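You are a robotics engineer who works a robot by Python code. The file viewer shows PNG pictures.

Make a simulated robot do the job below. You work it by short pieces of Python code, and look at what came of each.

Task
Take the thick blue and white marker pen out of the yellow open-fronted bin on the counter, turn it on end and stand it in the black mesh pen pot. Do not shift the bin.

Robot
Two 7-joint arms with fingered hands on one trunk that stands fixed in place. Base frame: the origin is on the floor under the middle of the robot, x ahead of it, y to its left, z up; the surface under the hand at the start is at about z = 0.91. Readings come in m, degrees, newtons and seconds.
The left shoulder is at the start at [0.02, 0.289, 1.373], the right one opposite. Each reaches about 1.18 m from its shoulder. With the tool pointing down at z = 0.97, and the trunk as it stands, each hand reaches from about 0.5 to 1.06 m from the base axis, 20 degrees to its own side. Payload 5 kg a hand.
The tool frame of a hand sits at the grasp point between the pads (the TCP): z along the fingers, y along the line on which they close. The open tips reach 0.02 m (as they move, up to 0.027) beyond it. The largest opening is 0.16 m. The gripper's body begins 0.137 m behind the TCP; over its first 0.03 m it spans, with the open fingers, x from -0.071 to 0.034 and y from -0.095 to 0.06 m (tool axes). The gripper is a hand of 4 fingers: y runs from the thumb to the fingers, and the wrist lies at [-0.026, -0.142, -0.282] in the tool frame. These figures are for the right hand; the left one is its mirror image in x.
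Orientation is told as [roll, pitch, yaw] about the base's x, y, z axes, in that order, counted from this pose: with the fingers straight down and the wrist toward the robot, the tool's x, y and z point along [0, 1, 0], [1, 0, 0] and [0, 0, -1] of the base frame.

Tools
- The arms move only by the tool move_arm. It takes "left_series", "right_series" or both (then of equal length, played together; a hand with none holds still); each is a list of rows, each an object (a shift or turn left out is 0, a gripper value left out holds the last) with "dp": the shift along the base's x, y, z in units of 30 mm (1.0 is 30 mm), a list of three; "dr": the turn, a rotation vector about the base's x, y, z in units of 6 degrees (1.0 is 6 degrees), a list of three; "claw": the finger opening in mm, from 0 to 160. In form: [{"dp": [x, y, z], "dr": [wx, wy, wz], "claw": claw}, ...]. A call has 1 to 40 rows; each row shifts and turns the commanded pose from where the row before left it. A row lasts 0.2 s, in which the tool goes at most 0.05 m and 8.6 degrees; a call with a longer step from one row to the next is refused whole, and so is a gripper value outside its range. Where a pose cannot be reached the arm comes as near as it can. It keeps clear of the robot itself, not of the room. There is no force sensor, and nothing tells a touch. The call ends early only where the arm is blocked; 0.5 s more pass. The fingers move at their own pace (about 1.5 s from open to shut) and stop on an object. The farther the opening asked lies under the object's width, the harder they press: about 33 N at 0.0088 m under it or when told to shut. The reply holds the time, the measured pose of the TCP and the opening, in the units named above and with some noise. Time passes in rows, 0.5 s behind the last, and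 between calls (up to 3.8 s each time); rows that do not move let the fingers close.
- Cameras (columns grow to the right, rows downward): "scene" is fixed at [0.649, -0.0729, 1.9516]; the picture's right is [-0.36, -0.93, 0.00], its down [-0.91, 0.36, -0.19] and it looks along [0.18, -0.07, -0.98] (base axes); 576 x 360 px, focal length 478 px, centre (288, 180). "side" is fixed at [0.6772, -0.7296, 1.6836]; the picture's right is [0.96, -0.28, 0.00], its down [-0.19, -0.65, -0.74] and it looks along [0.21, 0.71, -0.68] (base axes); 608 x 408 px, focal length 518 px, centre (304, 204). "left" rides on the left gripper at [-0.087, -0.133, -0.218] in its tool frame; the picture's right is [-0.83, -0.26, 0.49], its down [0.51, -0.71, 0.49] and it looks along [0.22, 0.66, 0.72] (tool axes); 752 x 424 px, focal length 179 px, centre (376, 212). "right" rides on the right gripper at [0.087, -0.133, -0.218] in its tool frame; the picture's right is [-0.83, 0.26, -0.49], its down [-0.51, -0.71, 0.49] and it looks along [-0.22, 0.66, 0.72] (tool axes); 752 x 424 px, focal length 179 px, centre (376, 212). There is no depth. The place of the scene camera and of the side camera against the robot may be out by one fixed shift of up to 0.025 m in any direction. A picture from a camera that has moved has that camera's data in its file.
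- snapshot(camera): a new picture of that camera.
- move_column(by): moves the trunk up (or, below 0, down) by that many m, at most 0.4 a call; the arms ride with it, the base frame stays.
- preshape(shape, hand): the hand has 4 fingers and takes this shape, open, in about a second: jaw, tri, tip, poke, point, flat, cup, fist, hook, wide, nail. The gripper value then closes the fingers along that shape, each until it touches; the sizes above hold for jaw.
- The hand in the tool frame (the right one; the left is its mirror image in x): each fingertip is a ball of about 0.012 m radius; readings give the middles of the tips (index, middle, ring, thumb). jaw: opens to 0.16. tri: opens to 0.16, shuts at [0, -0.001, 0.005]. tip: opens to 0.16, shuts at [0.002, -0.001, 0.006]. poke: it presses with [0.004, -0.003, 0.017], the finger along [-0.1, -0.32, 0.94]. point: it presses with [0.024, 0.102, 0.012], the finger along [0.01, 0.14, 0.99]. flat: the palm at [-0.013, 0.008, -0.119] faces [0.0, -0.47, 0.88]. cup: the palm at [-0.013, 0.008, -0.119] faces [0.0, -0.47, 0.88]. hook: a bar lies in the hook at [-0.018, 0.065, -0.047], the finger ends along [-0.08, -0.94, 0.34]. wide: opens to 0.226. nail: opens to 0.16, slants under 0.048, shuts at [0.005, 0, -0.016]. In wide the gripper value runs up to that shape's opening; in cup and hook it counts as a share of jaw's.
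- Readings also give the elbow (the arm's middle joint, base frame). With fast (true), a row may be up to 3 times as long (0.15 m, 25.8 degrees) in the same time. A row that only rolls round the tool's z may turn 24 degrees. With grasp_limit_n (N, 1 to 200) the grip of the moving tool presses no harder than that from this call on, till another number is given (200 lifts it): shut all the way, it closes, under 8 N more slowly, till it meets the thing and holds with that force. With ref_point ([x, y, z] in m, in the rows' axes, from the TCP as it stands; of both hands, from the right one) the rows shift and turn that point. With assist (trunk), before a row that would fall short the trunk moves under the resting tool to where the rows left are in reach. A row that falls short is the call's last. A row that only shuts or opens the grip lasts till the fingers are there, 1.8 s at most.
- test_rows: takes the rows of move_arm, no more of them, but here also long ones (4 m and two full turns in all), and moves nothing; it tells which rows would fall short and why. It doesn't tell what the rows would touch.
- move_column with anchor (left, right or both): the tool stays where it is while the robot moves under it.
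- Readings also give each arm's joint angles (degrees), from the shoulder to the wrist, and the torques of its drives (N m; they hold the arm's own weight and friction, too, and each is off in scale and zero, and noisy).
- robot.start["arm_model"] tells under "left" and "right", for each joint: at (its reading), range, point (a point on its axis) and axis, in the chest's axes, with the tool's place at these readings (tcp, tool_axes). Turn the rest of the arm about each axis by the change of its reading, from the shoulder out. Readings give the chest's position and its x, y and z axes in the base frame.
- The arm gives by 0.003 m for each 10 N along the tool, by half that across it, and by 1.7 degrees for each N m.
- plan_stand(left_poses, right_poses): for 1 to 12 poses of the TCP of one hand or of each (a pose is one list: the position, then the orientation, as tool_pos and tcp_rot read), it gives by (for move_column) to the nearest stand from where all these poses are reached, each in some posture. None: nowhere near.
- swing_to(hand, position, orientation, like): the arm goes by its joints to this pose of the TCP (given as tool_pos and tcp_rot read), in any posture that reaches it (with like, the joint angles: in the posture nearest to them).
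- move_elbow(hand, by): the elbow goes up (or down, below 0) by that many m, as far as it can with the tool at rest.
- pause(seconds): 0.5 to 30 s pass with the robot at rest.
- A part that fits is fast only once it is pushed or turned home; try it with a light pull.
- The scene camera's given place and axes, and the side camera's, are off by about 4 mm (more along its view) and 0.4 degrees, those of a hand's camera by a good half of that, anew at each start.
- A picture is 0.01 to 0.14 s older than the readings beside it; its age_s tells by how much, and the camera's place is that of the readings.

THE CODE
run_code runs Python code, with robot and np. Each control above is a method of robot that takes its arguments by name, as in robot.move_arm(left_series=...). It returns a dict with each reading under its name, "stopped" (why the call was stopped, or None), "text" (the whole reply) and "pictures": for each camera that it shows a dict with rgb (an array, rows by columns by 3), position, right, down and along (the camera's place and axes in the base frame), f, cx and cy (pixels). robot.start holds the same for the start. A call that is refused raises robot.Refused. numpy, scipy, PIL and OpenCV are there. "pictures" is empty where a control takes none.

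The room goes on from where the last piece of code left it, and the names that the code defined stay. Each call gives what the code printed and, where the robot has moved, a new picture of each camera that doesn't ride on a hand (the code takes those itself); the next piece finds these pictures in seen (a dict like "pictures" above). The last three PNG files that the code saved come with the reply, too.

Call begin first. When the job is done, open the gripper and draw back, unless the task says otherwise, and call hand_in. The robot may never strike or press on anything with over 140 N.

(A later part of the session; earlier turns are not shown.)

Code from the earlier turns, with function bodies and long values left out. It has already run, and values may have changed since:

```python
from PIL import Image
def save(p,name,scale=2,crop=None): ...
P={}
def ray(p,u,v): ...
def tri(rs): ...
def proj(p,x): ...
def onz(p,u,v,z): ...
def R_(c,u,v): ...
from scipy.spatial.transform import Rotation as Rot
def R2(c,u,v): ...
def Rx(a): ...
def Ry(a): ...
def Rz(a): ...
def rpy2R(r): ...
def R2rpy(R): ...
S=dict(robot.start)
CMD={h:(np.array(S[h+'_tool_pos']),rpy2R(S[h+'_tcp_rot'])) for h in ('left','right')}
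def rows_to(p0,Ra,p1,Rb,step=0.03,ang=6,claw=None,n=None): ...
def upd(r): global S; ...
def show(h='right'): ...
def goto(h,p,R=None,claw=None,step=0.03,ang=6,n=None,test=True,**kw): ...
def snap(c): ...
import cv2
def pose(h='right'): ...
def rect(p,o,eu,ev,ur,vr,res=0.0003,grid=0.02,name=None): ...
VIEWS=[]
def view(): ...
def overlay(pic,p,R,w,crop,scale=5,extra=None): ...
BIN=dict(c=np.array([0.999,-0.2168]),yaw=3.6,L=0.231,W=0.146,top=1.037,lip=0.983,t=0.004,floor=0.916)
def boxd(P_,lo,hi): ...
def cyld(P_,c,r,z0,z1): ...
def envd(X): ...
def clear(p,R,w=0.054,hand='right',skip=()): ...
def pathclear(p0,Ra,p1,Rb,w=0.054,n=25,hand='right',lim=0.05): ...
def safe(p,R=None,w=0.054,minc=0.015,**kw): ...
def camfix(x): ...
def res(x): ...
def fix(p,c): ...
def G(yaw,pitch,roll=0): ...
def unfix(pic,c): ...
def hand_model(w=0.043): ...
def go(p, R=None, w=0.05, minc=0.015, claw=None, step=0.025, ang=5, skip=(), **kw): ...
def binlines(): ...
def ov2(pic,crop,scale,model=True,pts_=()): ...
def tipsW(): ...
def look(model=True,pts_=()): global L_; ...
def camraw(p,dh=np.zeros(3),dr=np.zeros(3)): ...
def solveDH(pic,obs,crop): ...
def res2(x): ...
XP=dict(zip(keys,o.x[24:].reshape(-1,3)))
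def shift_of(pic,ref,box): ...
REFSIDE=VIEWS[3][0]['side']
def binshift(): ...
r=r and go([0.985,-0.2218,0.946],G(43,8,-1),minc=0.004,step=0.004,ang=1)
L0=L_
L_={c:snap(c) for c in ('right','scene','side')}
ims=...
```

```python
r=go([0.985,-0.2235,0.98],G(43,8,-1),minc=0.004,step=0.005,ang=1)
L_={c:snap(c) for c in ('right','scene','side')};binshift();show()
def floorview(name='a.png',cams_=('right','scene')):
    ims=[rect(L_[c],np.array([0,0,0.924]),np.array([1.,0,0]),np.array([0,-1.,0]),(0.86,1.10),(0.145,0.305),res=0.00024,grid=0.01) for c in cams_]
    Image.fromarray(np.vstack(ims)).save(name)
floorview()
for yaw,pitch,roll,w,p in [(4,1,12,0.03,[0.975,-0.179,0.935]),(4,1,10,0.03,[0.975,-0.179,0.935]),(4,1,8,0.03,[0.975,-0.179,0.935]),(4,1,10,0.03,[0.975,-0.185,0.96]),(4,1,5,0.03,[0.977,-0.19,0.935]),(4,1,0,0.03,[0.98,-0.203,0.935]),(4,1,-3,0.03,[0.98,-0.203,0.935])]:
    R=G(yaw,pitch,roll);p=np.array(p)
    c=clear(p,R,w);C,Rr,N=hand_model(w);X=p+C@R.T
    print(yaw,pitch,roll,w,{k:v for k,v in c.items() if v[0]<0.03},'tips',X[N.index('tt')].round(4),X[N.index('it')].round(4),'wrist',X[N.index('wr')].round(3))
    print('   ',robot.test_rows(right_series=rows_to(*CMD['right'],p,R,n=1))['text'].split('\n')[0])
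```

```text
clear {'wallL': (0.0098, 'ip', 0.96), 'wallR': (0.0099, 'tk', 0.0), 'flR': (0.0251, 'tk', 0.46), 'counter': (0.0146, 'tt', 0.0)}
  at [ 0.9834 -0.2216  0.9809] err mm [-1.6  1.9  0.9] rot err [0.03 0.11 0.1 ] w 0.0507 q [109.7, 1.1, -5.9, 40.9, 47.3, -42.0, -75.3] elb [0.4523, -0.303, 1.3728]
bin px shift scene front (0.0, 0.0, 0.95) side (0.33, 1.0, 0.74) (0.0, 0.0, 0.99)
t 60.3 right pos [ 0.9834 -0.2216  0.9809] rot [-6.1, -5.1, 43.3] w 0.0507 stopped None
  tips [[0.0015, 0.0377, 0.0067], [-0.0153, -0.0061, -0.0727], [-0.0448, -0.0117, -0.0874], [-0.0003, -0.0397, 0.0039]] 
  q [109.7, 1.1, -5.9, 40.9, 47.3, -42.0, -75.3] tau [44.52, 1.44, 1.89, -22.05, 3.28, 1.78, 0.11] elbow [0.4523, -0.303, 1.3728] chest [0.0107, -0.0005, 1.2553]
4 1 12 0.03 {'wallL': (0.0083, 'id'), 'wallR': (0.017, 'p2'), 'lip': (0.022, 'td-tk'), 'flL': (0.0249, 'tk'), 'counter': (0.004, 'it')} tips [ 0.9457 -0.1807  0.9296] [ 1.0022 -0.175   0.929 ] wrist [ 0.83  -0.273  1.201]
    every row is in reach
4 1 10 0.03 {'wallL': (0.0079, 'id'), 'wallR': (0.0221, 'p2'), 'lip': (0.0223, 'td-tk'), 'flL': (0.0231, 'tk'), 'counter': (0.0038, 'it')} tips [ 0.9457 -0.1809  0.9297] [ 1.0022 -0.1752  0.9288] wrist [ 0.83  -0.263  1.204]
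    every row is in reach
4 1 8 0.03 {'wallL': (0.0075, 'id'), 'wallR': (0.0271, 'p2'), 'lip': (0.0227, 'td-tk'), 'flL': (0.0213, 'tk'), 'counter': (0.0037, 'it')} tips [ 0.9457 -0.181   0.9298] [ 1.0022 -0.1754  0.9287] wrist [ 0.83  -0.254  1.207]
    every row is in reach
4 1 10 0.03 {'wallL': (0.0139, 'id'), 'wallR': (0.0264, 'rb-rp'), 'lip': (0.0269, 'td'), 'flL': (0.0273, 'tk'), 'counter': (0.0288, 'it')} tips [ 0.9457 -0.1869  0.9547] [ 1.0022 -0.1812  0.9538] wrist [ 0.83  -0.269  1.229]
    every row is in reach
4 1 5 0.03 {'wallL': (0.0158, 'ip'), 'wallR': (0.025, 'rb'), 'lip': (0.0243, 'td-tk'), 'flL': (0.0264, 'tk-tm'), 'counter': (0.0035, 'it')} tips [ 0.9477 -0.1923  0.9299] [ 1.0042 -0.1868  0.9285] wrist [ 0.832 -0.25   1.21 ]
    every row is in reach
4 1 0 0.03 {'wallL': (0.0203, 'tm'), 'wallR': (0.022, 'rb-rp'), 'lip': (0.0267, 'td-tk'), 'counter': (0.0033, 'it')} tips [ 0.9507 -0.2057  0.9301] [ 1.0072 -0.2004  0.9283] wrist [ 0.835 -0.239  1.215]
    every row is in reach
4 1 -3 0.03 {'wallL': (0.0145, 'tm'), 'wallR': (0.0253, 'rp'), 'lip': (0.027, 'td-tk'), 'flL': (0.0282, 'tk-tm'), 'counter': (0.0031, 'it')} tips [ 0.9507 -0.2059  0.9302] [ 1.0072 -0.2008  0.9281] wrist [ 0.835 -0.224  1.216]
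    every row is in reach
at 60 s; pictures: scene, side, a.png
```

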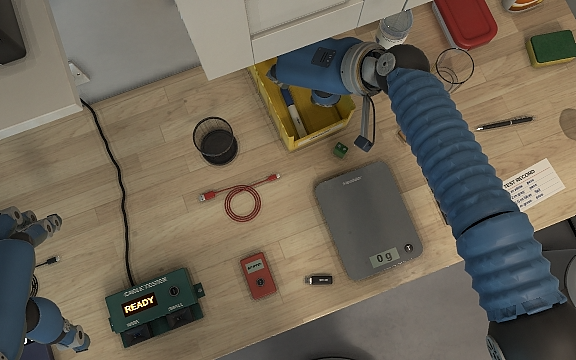

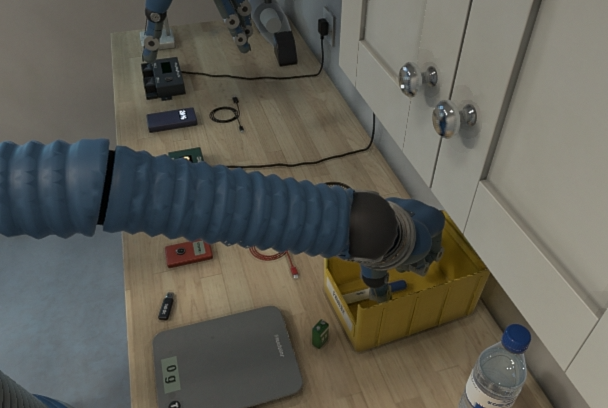

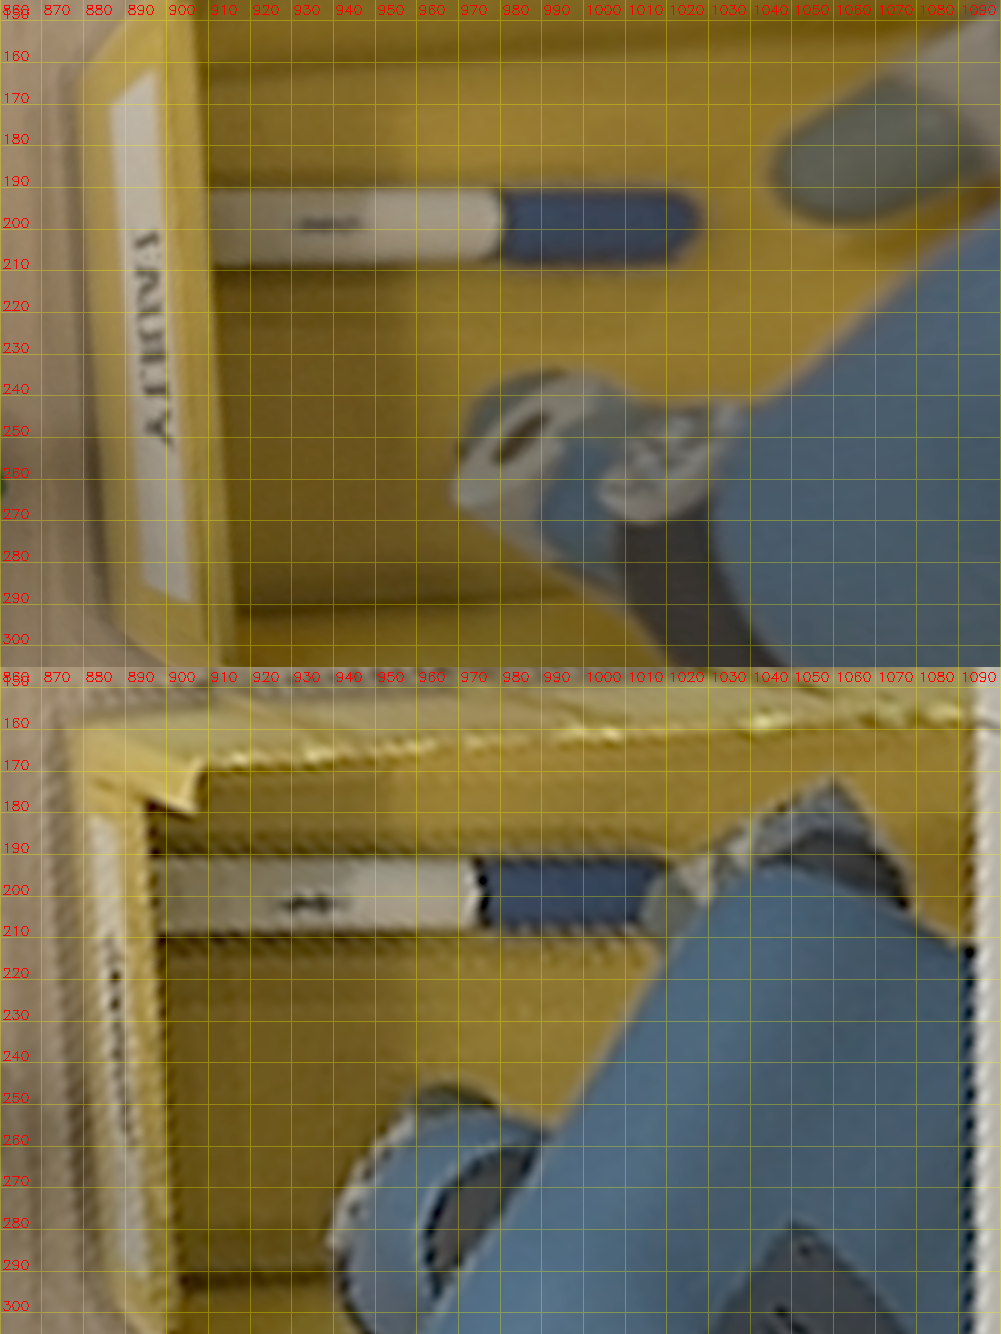

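```python
r=go([0.978,-0.212,0.985],G(22,4,3),w=0.05,minc=0.006,step=0.005,ang=2.5,claw=30)
r=r and go([0.975,-0.192,0.98],G(1,0,9),w=0.03,minc=0.006,step=0.005,ang=2.5)
r=r and go([0.975,-0.182,0.962],G(1,0,10),w=0.03,minc=0.006,step=0.003,ang=2)
look();binshift();print({k:v for k,v in clear(*pose(),0.03).items() if v[0]<0.03});show();print(tipsW()[[0,3]])
```

```text
clear {'wallL': (0.0078, 'ip', 0.0), 'wallR': (0.0178, 'td', 0.0), 'lip': (0.0275, 'td', 1.0), 'flR': (0.0284, 'tk', 0.0)}
  at [ 0.9787 -0.2094  0.9833] err mm [ 0.7  2.6 -1.7] rot err [ 0.01  0.04 -0.15] w 0.028 q [114.3, -3.5, -10.0, 50.9, 50.4, -31.9, -55.2] elb [0.4408, -0.2696, 1.4094]
clear {'wallL': (0.0182, 'ip', 0.0), 'wallR': (0.02, 'rd', 0.0)}
  at [ 0.9762 -0.1939  0.9806] err mm [ 1.2 -1.9  0.6] rot err [ 0.   -0.14  0.01] w 0.028 q [114.2, -11.0, -20.4, 52.4, 52.0, -32.0, -26.2] elb [0.4349, -0.2157, 1.4038]
clear {'wallL': (0.0115, 'td', 1.0), 'wallR': (0.022, 'rp', 0.0), 'lip': (0.0277, 'td', 1.0), 'flL': (0.0242, 'tk', 1.0)}
  at [ 0.974  -0.1822  0.9631] err mm [-1.  -0.2  1.1] rot err [-0.29 -0.33  0.01] w 0.028 q [113.4, -11.1, -18.7, 53.3, 52.5, -29.9, -27.1] elb [0.4354, -0.2152, 1.4001]
bin px shift scene front (5.0, -1.67, 0.26) side (0.17, 0.0, 0.87) (0.0, 0.17, 1.0)
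{'wallL': (0.0116, 'td'), 'wallR': (0.0281, 'rb-rp'), 'lip': (0.0266, 'td'), 'flL': (0.0231, 'tk')}
t 67.1 right pos [ 0.974  -0.1822  0.9631] rot [9.7, -0.5, 1.0] w 0.028 stopped None
  tips [[0.0019, 0.0272, 0.0068], [-0.0149, -0.006, -0.074], [-0.0448, -0.0117, -0.0874], [0.0002, -0.0289, 0.0049]] 
  q [113.4, -11.1, -18.7, 53.3, 52.5, -29.9, -27.1] tau [42.38, 1.96, -5.28, -20.73, 1.6, 3.37, -0.05] elbow [0.4354, -0.2152, 1.4001] chest [0.0121, 0.0011, 1.2524]
[[ 1.00119783 -0.17870624  0.95695495]
 [ 0.9451295  -0.18168104  0.95805174]]
at 67 s; pictures: scene, side, a.png, b.png, c.png
```

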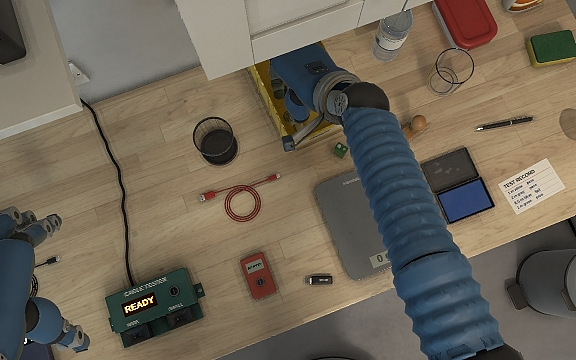

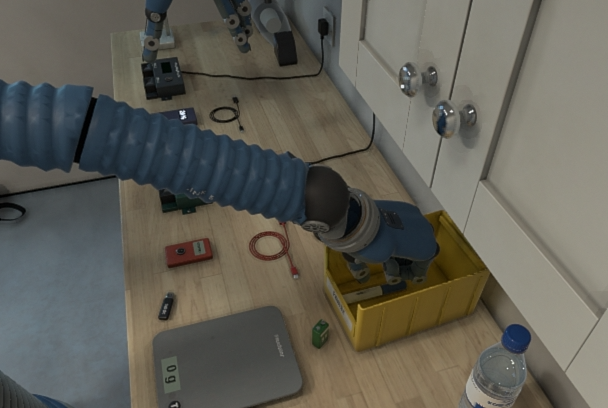

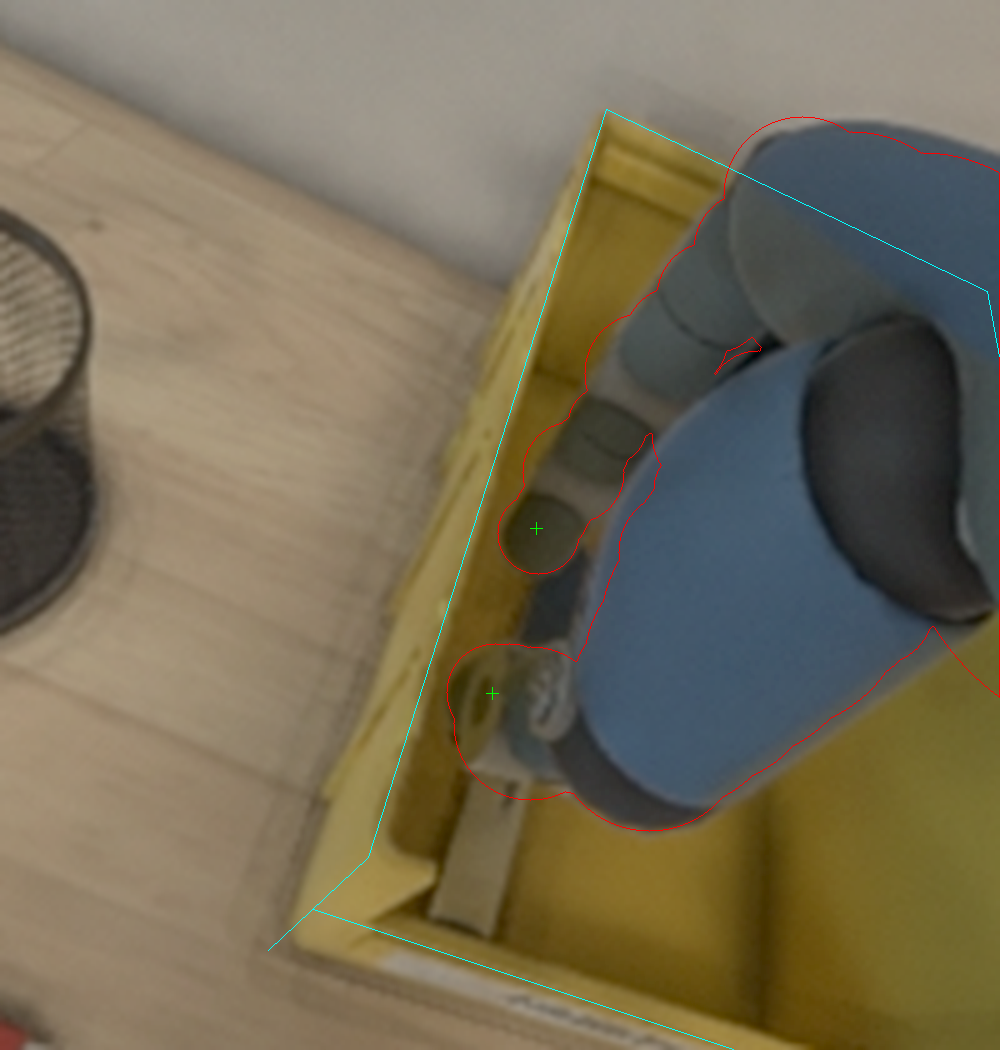

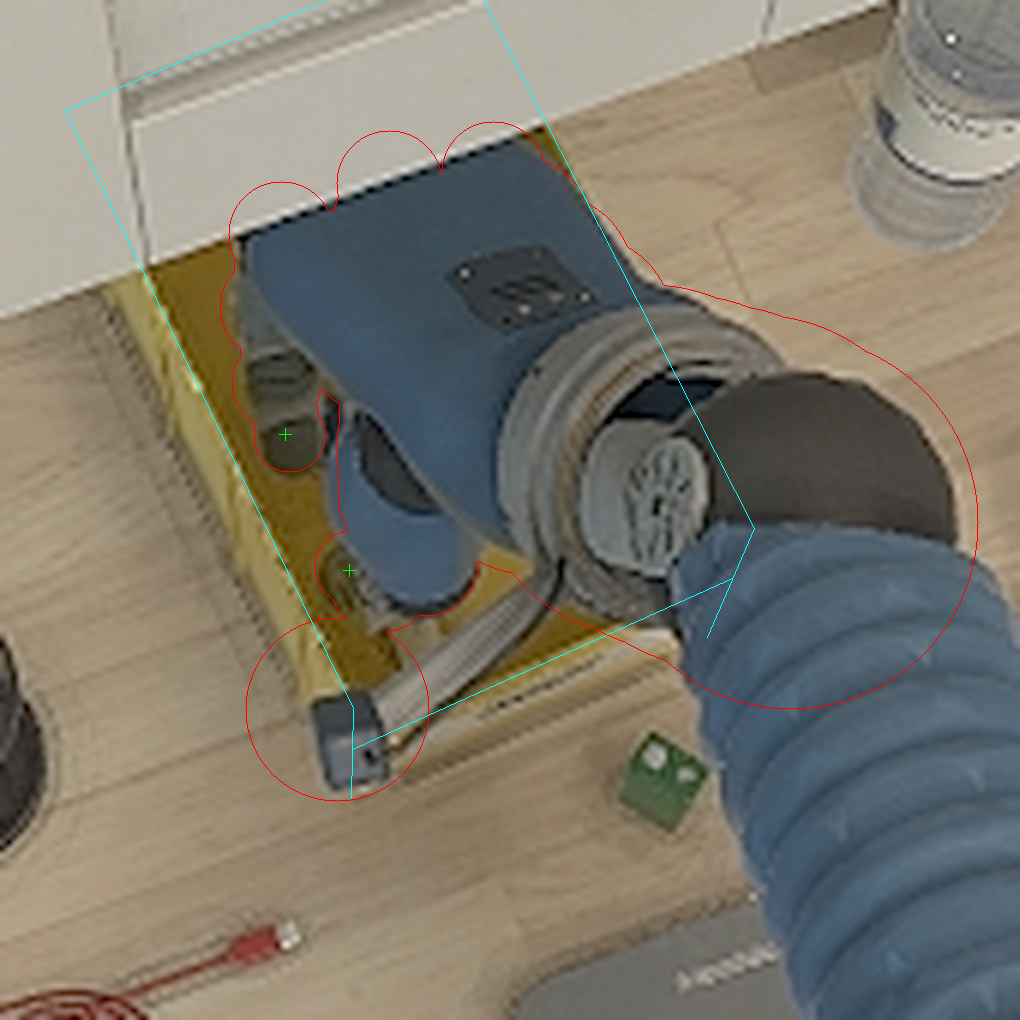

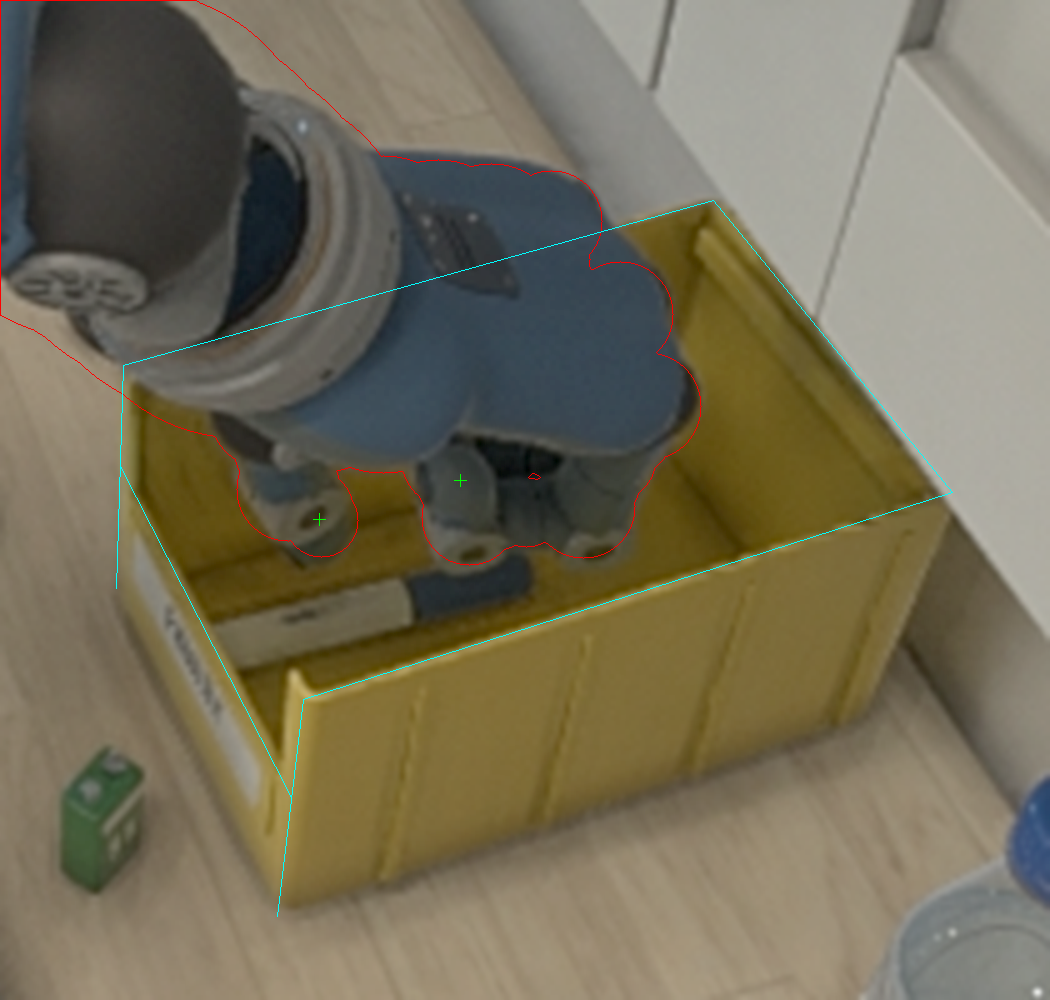

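```python
def nudge(dp,dr=(0,0,0),n=2,claw=None,**kw):
    p0,R=CMD['right']
    r=goto('right',p0+np.array(dp),Rot.from_rotvec(dr,degrees=True).as_matrix()@R,n=n,claw=claw,test=False,**kw)
    pm,Rm=pose();t=np.array(S['right_fingertips'])
    print('cmd',CMD['right'][0].round(4),'pos',pm,'d',((pm-CMD['right'][0])*1000).round(1),'rot',S['right_tcp_rot'],'w',S['right_grip_width'],'i',t[0],'t',t[3],'tau',S['right_joint torques'])
    return r
nudge([0,0.003,-0.006],n=3)
nudge([0,0,-0.007],n=3)
nudge([0,0,-0.005],n=3)
nudge([0,0,-0.004],n=3)
look(model=False);binshift();print(tipsW()[[0,3]])
```

```text
cmd [ 0.9753 -0.1817  0.952 ] pos [ 0.9745 -0.1781  0.955 ] d [-0.8  3.6  3. ] rot [9.7, -0.5, 1.0] w 0.028 i [0.0019 0.0272 0.0068] t [ 0.0002 -0.0289  0.0049] tau [43.59, 3.58, -3.82, -20.71, 1.57, 3.65, 0.18]
cmd [ 0.9753 -0.1817  0.945 ] pos [ 0.9747 -0.1778  0.9499] d [-0.6  3.9  4.9] rot [9.8, -0.4, 0.9] w 0.028 i [0.0019 0.0272 0.0068] t [ 0.0002 -0.0289  0.0049] tau [43.38, 3.5, -3.96, -20.46, 1.91, 3.66, 0.12]
cmd [ 0.9753 -0.1817  0.94  ] pos [ 0.9737 -0.1786  0.9452] d [-1.6  3.1  5.2] rot [9.7, -0.4, 1.0] w 0.028 i [0.0019 0.0272 0.0068] t [ 0.0002 -0.0289  0.0049] tau [43.73, 2.87, -3.82, -20.43, 1.74, 3.66, -0.13]
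cmd [ 0.9753 -0.1817  0.936 ] pos [ 0.9752 -0.1805  0.9412] d [-0.1  1.2  5.2] rot [9.7, -0.4, 1.0] w 0.028 i [0.0019 0.0272 0.0068] t [ 0.0002 -0.0289  0.0049] tau [43.38, 3.04, -4.13, -20.8, 1.8, 3.62, 0.03]
bin px shift scene front (-4.17, -5.0, 0.29) side (0.17, 0.0, 0.87) (0.0, 0.17, 1.0)
[[ 1.00238707 -0.17700642  0.93500739]
 [ 0.94632074 -0.17998119  0.93620211]]
at 71 s; pictures: scene, side, a.png, b.png, c.png
```

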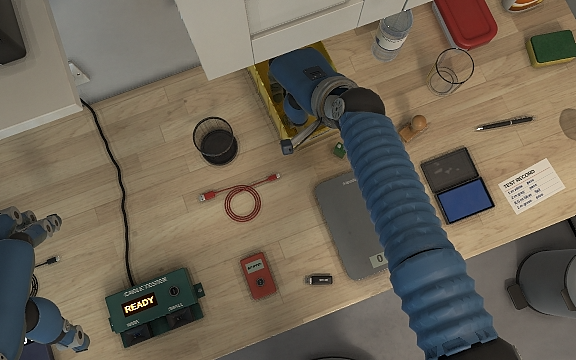

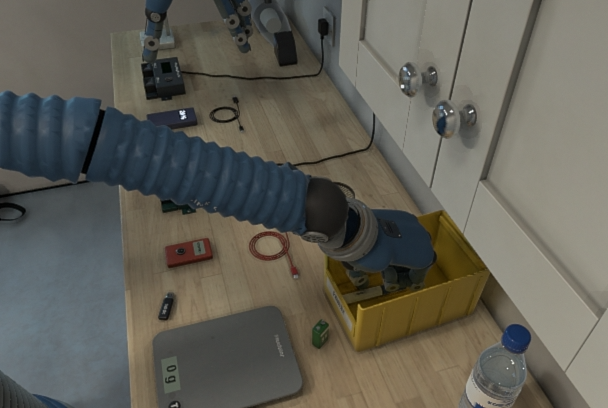

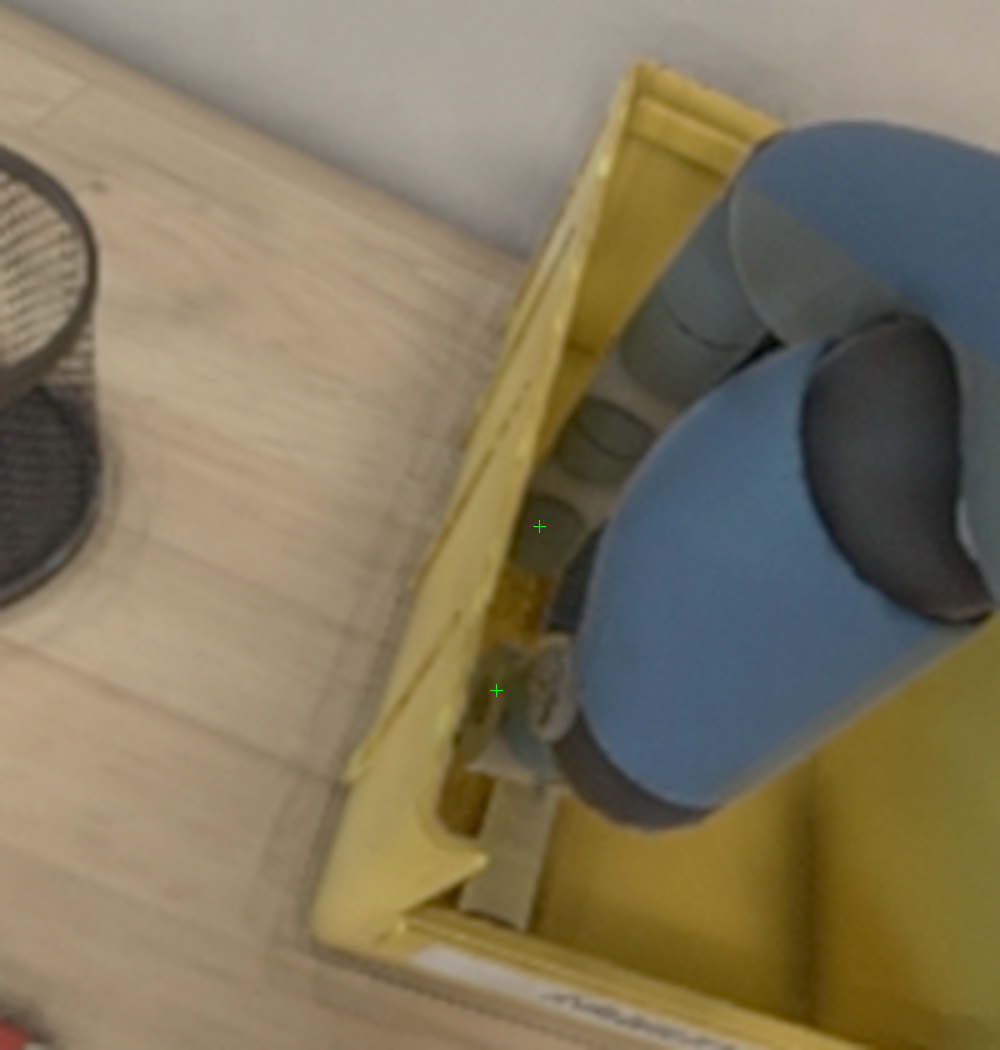

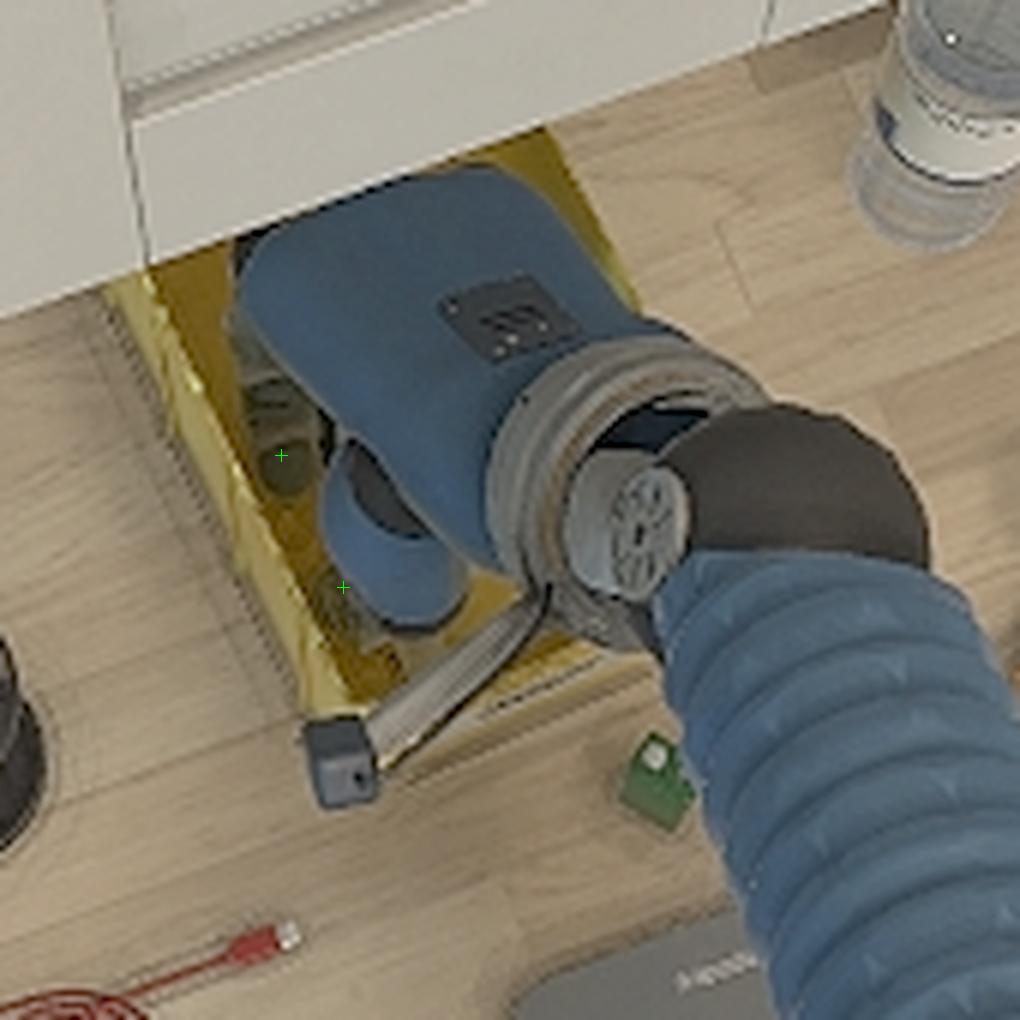

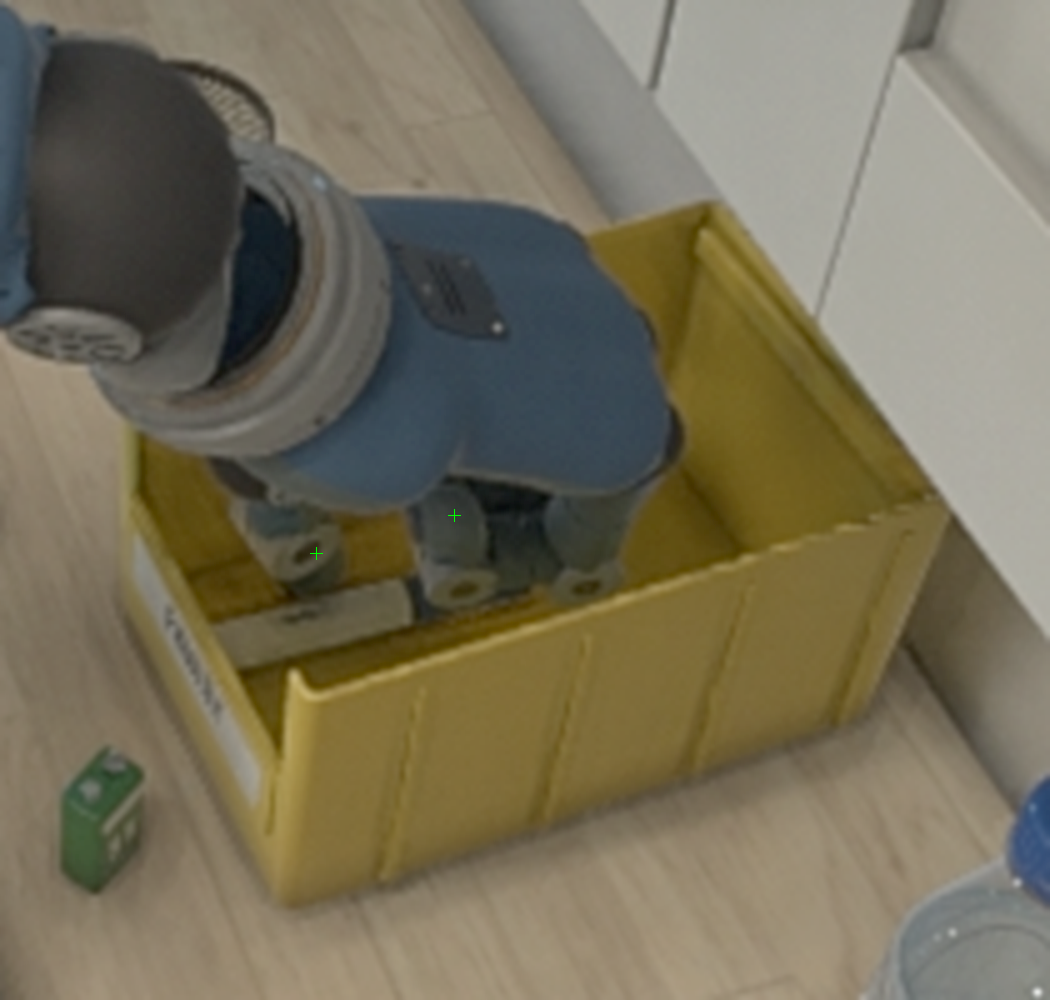

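```python
t0=np.array(S['right_fingertips']);tau0=np.array(S['right_joint torques'])
for i in range(6):
    nudge([0,0,-0.0015],n=2)
    t=np.array(S['right_fingertips']);tau=np.array(S['right_joint torques'])
    if np.abs(t-t0).max()>1e-4 or tau[5]<tau0[5]-0.4 or tau[3]>tau0[3]+1.3: print('contact?');break
```

```text
cmd [ 0.9753 -0.1817  0.9345] pos [ 0.9752 -0.18    0.9399] d [-0.1  1.7  5.4] rot [9.6, -0.4, 1.0] w 0.028 i [0.0019 0.0272 0.0068] t [ 0.0002 -0.0289  0.0049] tau [43.73, 3.2, -4.3, -20.66, 1.82, 3.69, 0.07]
cmd [ 0.9753 -0.1817  0.933 ] pos [ 0.9744 -0.1779  0.9384] d [-0.9  3.8  5.4] rot [9.6, -0.4, 1.0] w 0.028 i [0.0019 0.0272 0.0068] t [ 0.0002 -0.0289  0.0049] tau [44.49, 3.5, -3.58, -20.99, 1.7, 3.6, 0.09]
cmd [ 0.9753 -0.1817  0.9315] pos [ 0.9734 -0.1778  0.9376] d [-1.9  3.9  6.1] rot [9.7, -0.4, 1.0] w 0.028 i [0.0019 0.0272 0.0068] t [ 0.0002 -0.0289  0.0049] tau [43.97, 2.85, -2.38, -19.66, 1.6, 3.73, 0.05]
cmd [ 0.9753 -0.1817  0.93  ] pos [ 0.9738 -0.1797  0.9338] d [-1.5  2.   3.8] rot [9.7, -0.3, 1.0] w 0.0283 i [0.0019 0.0272 0.0068] t [ 0.     -0.028   0.0054] tau [41.34, 1.92, -4.76, -20.24, 1.41, 2.98, 0.14]
contact?
at 75 s; pictures: scene, side
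```

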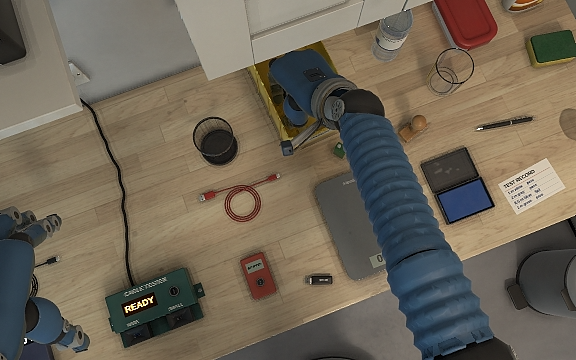

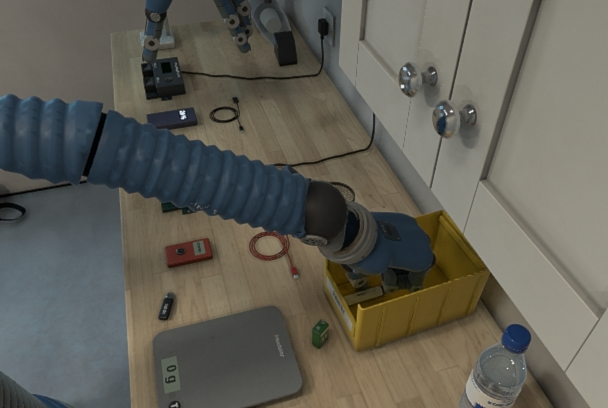

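```python
nudge([0,0,0.0027],n=2)
nudge([0.0007,-0.005,0],dr=(-1.5,0,0),n=4)
L_={c:snap(c) for c in ('right','scene','side')};binshift()
nudge([0.0007,-0.005,0],dr=(-2,0,0),n=4)
look(model=False);binshift();print(tipsW()[[0,3]])
```

```text
cmd [ 0.9753 -0.1817  0.9327] pos [ 0.9728 -0.1783  0.9371] d [-2.5  3.4  4.4] rot [9.6, -0.4, 1.0] w 0.0298 i [0.0019 0.0272 0.0068] t [-0.0007 -0.0286  0.0053] tau [43.78, 3.01, -3.8, -21.36, 1.58, 3.42, 0.1]
cmd [ 0.976  -0.1867  0.9327] pos [ 0.9737 -0.1842  0.9356] d [-2.3  2.5  2.9] rot [8.6, -0.3, 0.6] w 0.0298 i [0.0019 0.0272 0.0068] t [-0.0007 -0.0286  0.0053] tau [43.07, 3.86, -4.51, -21.0, 1.5, 3.45, 0.1]
bin px shift scene front (-4.67, -4.67, 0.26) side (0.17, 0.0, 0.87) (0.0, 0.17, 1.0)
cmd [ 0.9767 -0.1917  0.9327] pos [ 0.9757 -0.1898  0.9386] d [-1.   1.9  5.9] rot [6.6, -0.4, 0.8] w 0.0298 i [0.0019 0.0272 0.0068] t [-0.0007 -0.0286  0.0053] tau [43.33, 3.27, -5.38, -20.6, 1.34, 3.61, 0.05]
bin px shift scene front (3.17, -1.0, 0.31) side (0.17, 0.0, 0.88) (0.0, 0.17, 1.0)
[[ 1.00290505 -0.18675088  0.9322535 ]
 [ 0.947142   -0.19028497  0.93305513]]
at 79 s; pictures: scene, side, a.png, b.png, c.png
```

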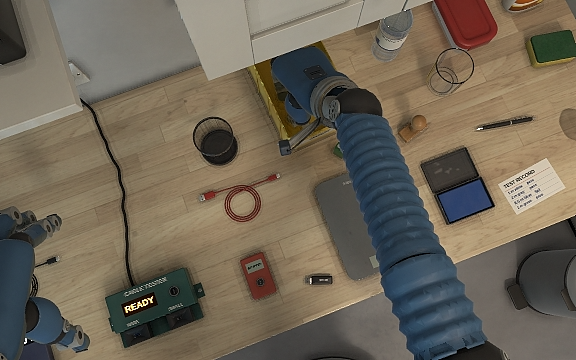

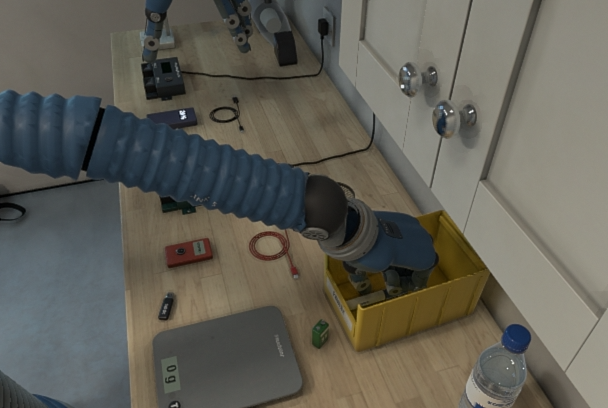

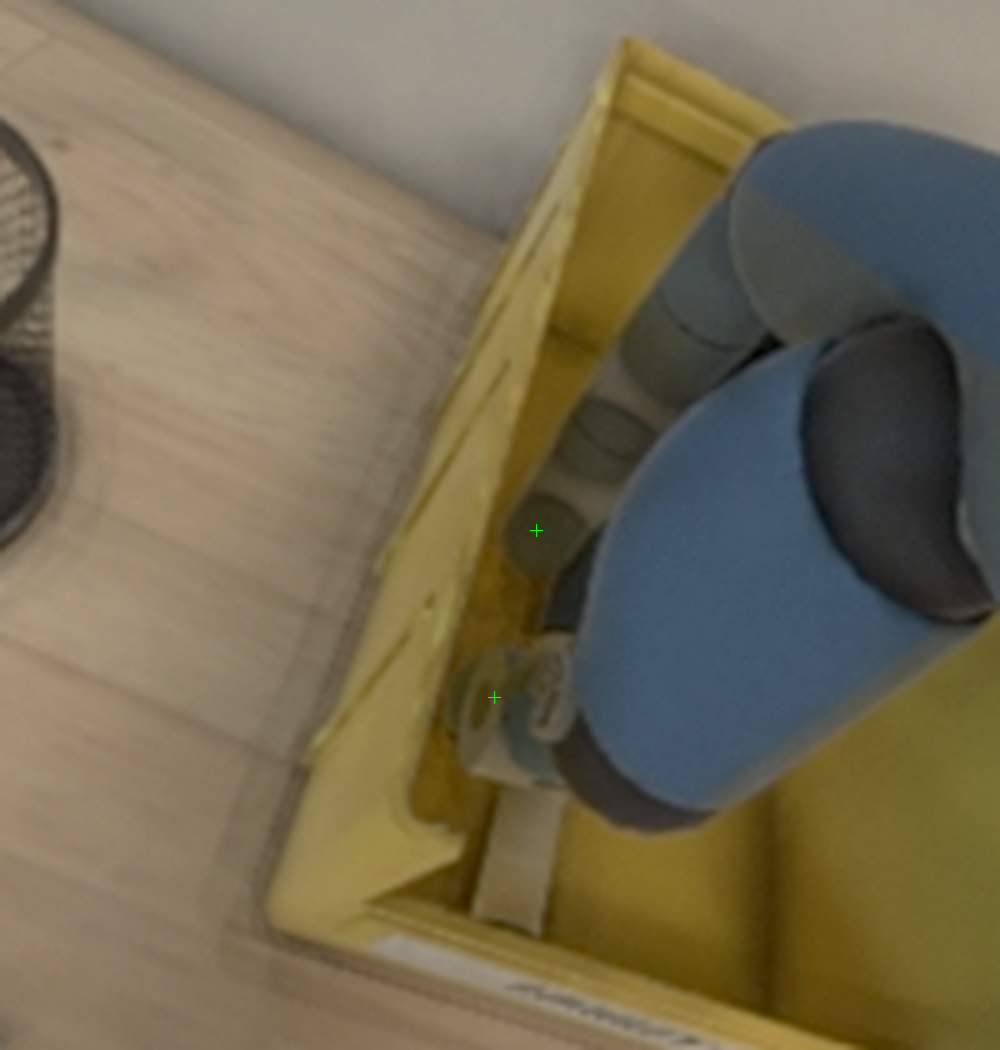

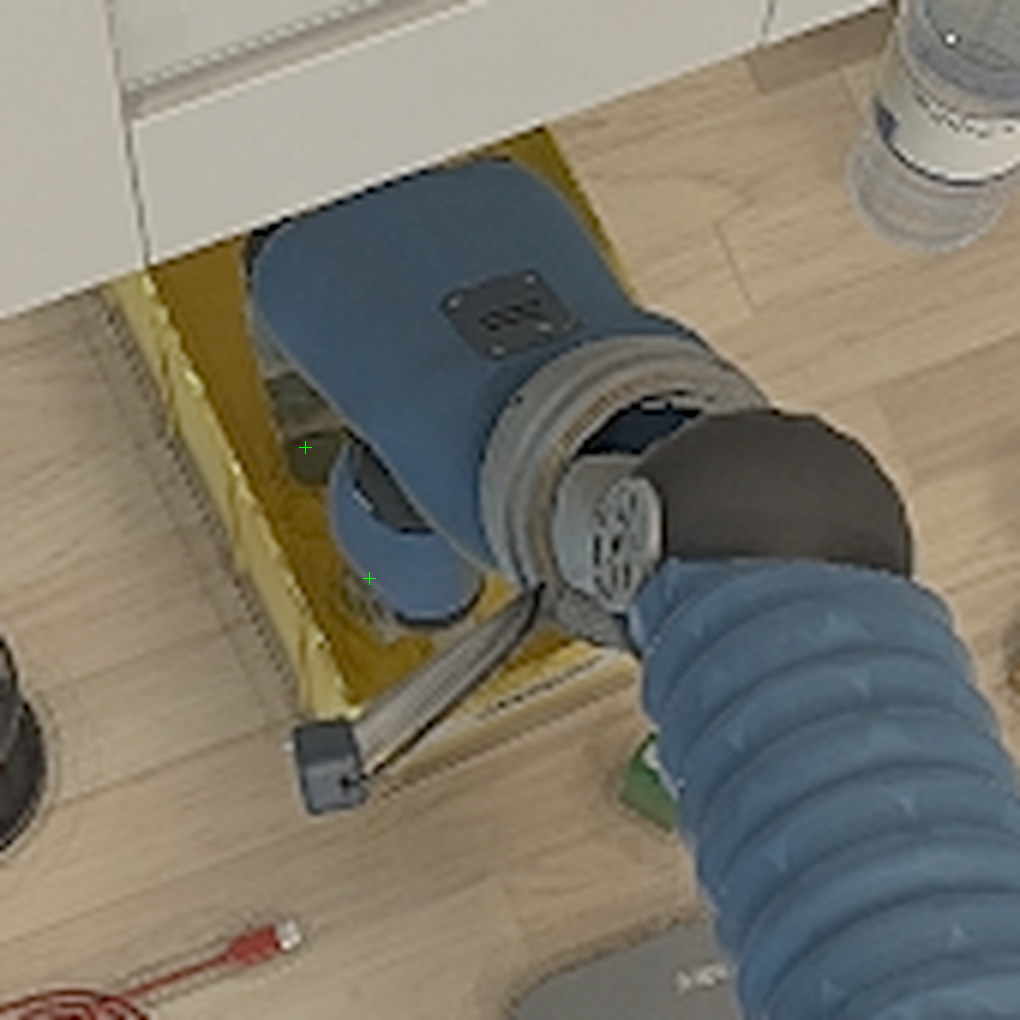

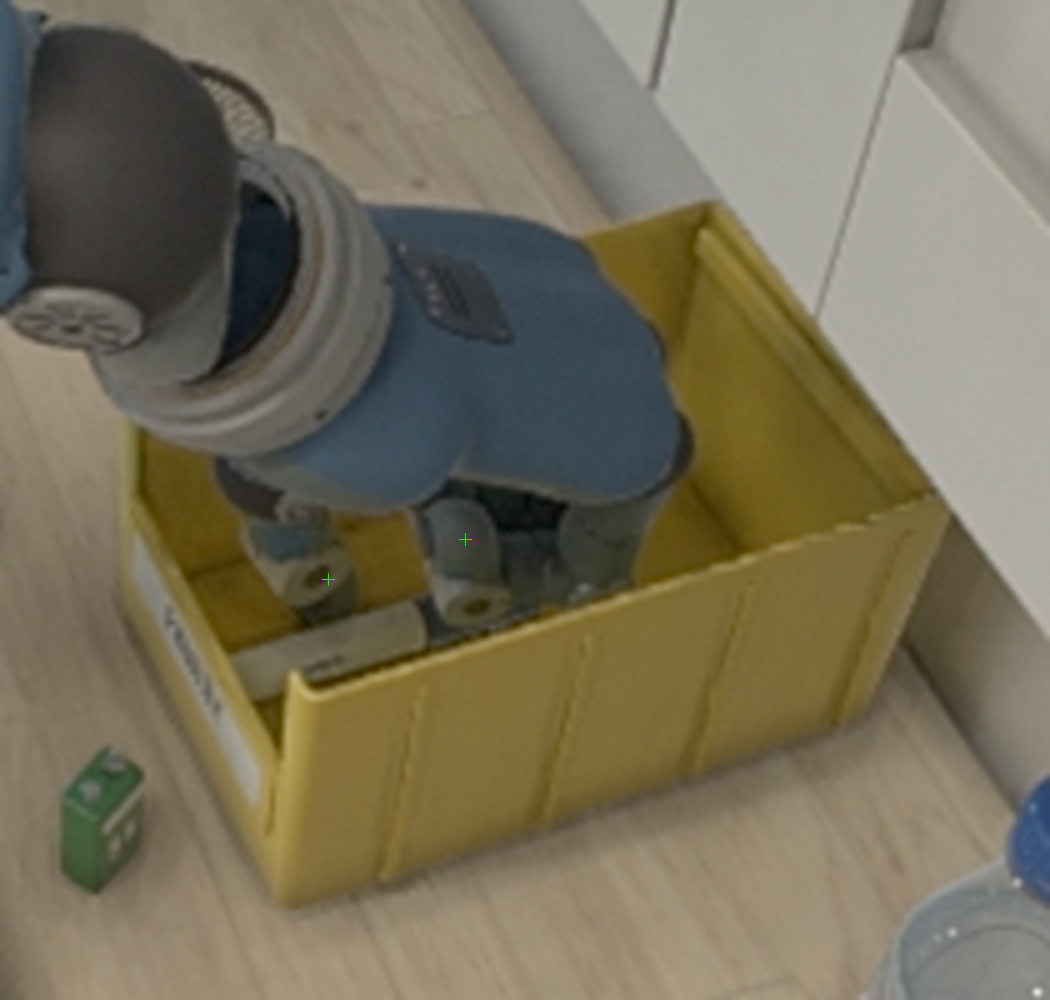

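```python
for k in range(2):
    p,R=pose();print({k:v for k,v in clear(p+[0.001,-0.0065,0],Rz(-1.5)@Rx(-3)@R,0.03).items() if v[0]<0.025})
    nudge([0.001,-0.0065,0],dr=(-3,0,-1.5),n=5)
    L_={c:snap(c) for c in ('right','scene','side')};binshift()
print(tipsW()[[0,3]])
nudge([0,0.003,0.002],n=2)
nudge([0,0,0.035],n=6)
r=go([0.965,-0.215,0.985],G(30,4,0),w=0.03,minc=0.006,step=0.005,ang=3)
L_={c:snap(c) for c in ('right','scene','side')};binshift()
floorview()
```

```text
{'wallL': (0.0177, 'tk-tm'), 'wallR': (0.019, 'rb-rp'), 'counter': (0.0066, 'it')}
cmd [ 0.9777 -0.1982  0.9327] pos [ 0.9768 -0.1962  0.9379] d [-0.9  2.   5.2] rot [3.6, -0.1, -0.5] w 0.0298 i [0.0019 0.0272 0.0068] t [-0.0007 -0.0286  0.0053] tau [43.77, 3.5, -4.79, -18.37, 1.15, 4.37, 0.13]
bin px shift scene front (-0.17, 0.33, 0.51) side (0.17, 0.0, 0.91) (0.0, 0.17, 1.0)
{'wallL': (0.0172, 'tk-tm'), 'wallR': (0.018, 'rb-rp'), 'counter': (0.0058, 'it')}
cmd [ 0.9787 -0.2047  0.9327] pos [ 0.9766 -0.2024  0.9372] d [-2.1  2.3  4.5] rot [0.6, -0.3, -2.0] w 0.0298 i [0.0019 0.0272 0.0068] t [-0.0007 -0.0286  0.0053] tau [44.8, 4.2, -7.22, -18.58, 1.1, 4.46, -0.02]
bin px shift scene front (0.0, 0.0, 0.69) side (0.17, 0.0, 0.92) (0.0, 0.17, 1.0)
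[[ 1.00388733 -0.20138059  0.93056278]
 [ 0.94802309 -0.20204693  0.93174328]]
cmd [ 0.9787 -0.2017  0.9347] pos [ 0.978  -0.2013  0.9396] d [-0.7  0.4  4.9] rot [0.6, -0.3, -2.0] w 0.0298 i [0.0019 0.0272 0.0068] t [-0.0007 -0.0286  0.0053] tau [44.36, 2.88, -6.04, -19.86, 0.67, 4.38, 0.02]
cmd [ 0.9787 -0.2017  0.9697] pos [ 0.9761 -0.2008  0.9742] d [-2.6  0.9  4.5] rot [0.6, -0.4, -2.2] w 0.0298 i [0.0019 0.0272 0.0068] t [-0.0007 -0.0286  0.0053] tau [43.56, 3.45, -6.82, -19.65, 0.8, 4.51, 0.09]
clear {'wallL': (0.0138, 'ip', 1.0), 'wallR': (0.0204, 'rp', 0.0), 'lip': (0.0258, 'td', 0.71), 'flL': (0.0295, 'tk', 0.0)}
  at [ 0.9653 -0.2137  0.9859] err mm [0.3 1.3 0.9] rot err [ 0.34 -0.19  0.05] w 0.0298 q [115.5, -2.1, -7.9, 51.6, 48.1, -34.5, -63.2] elb [0.4377, -0.2757, 1.4147]
bin px shift scene front (0.0, 0.0, 0.93) side (0.17, 0.33, 0.86) (0.0, 0.0, 0.99)
at 87 s; pictures: scene, side, a.png
```

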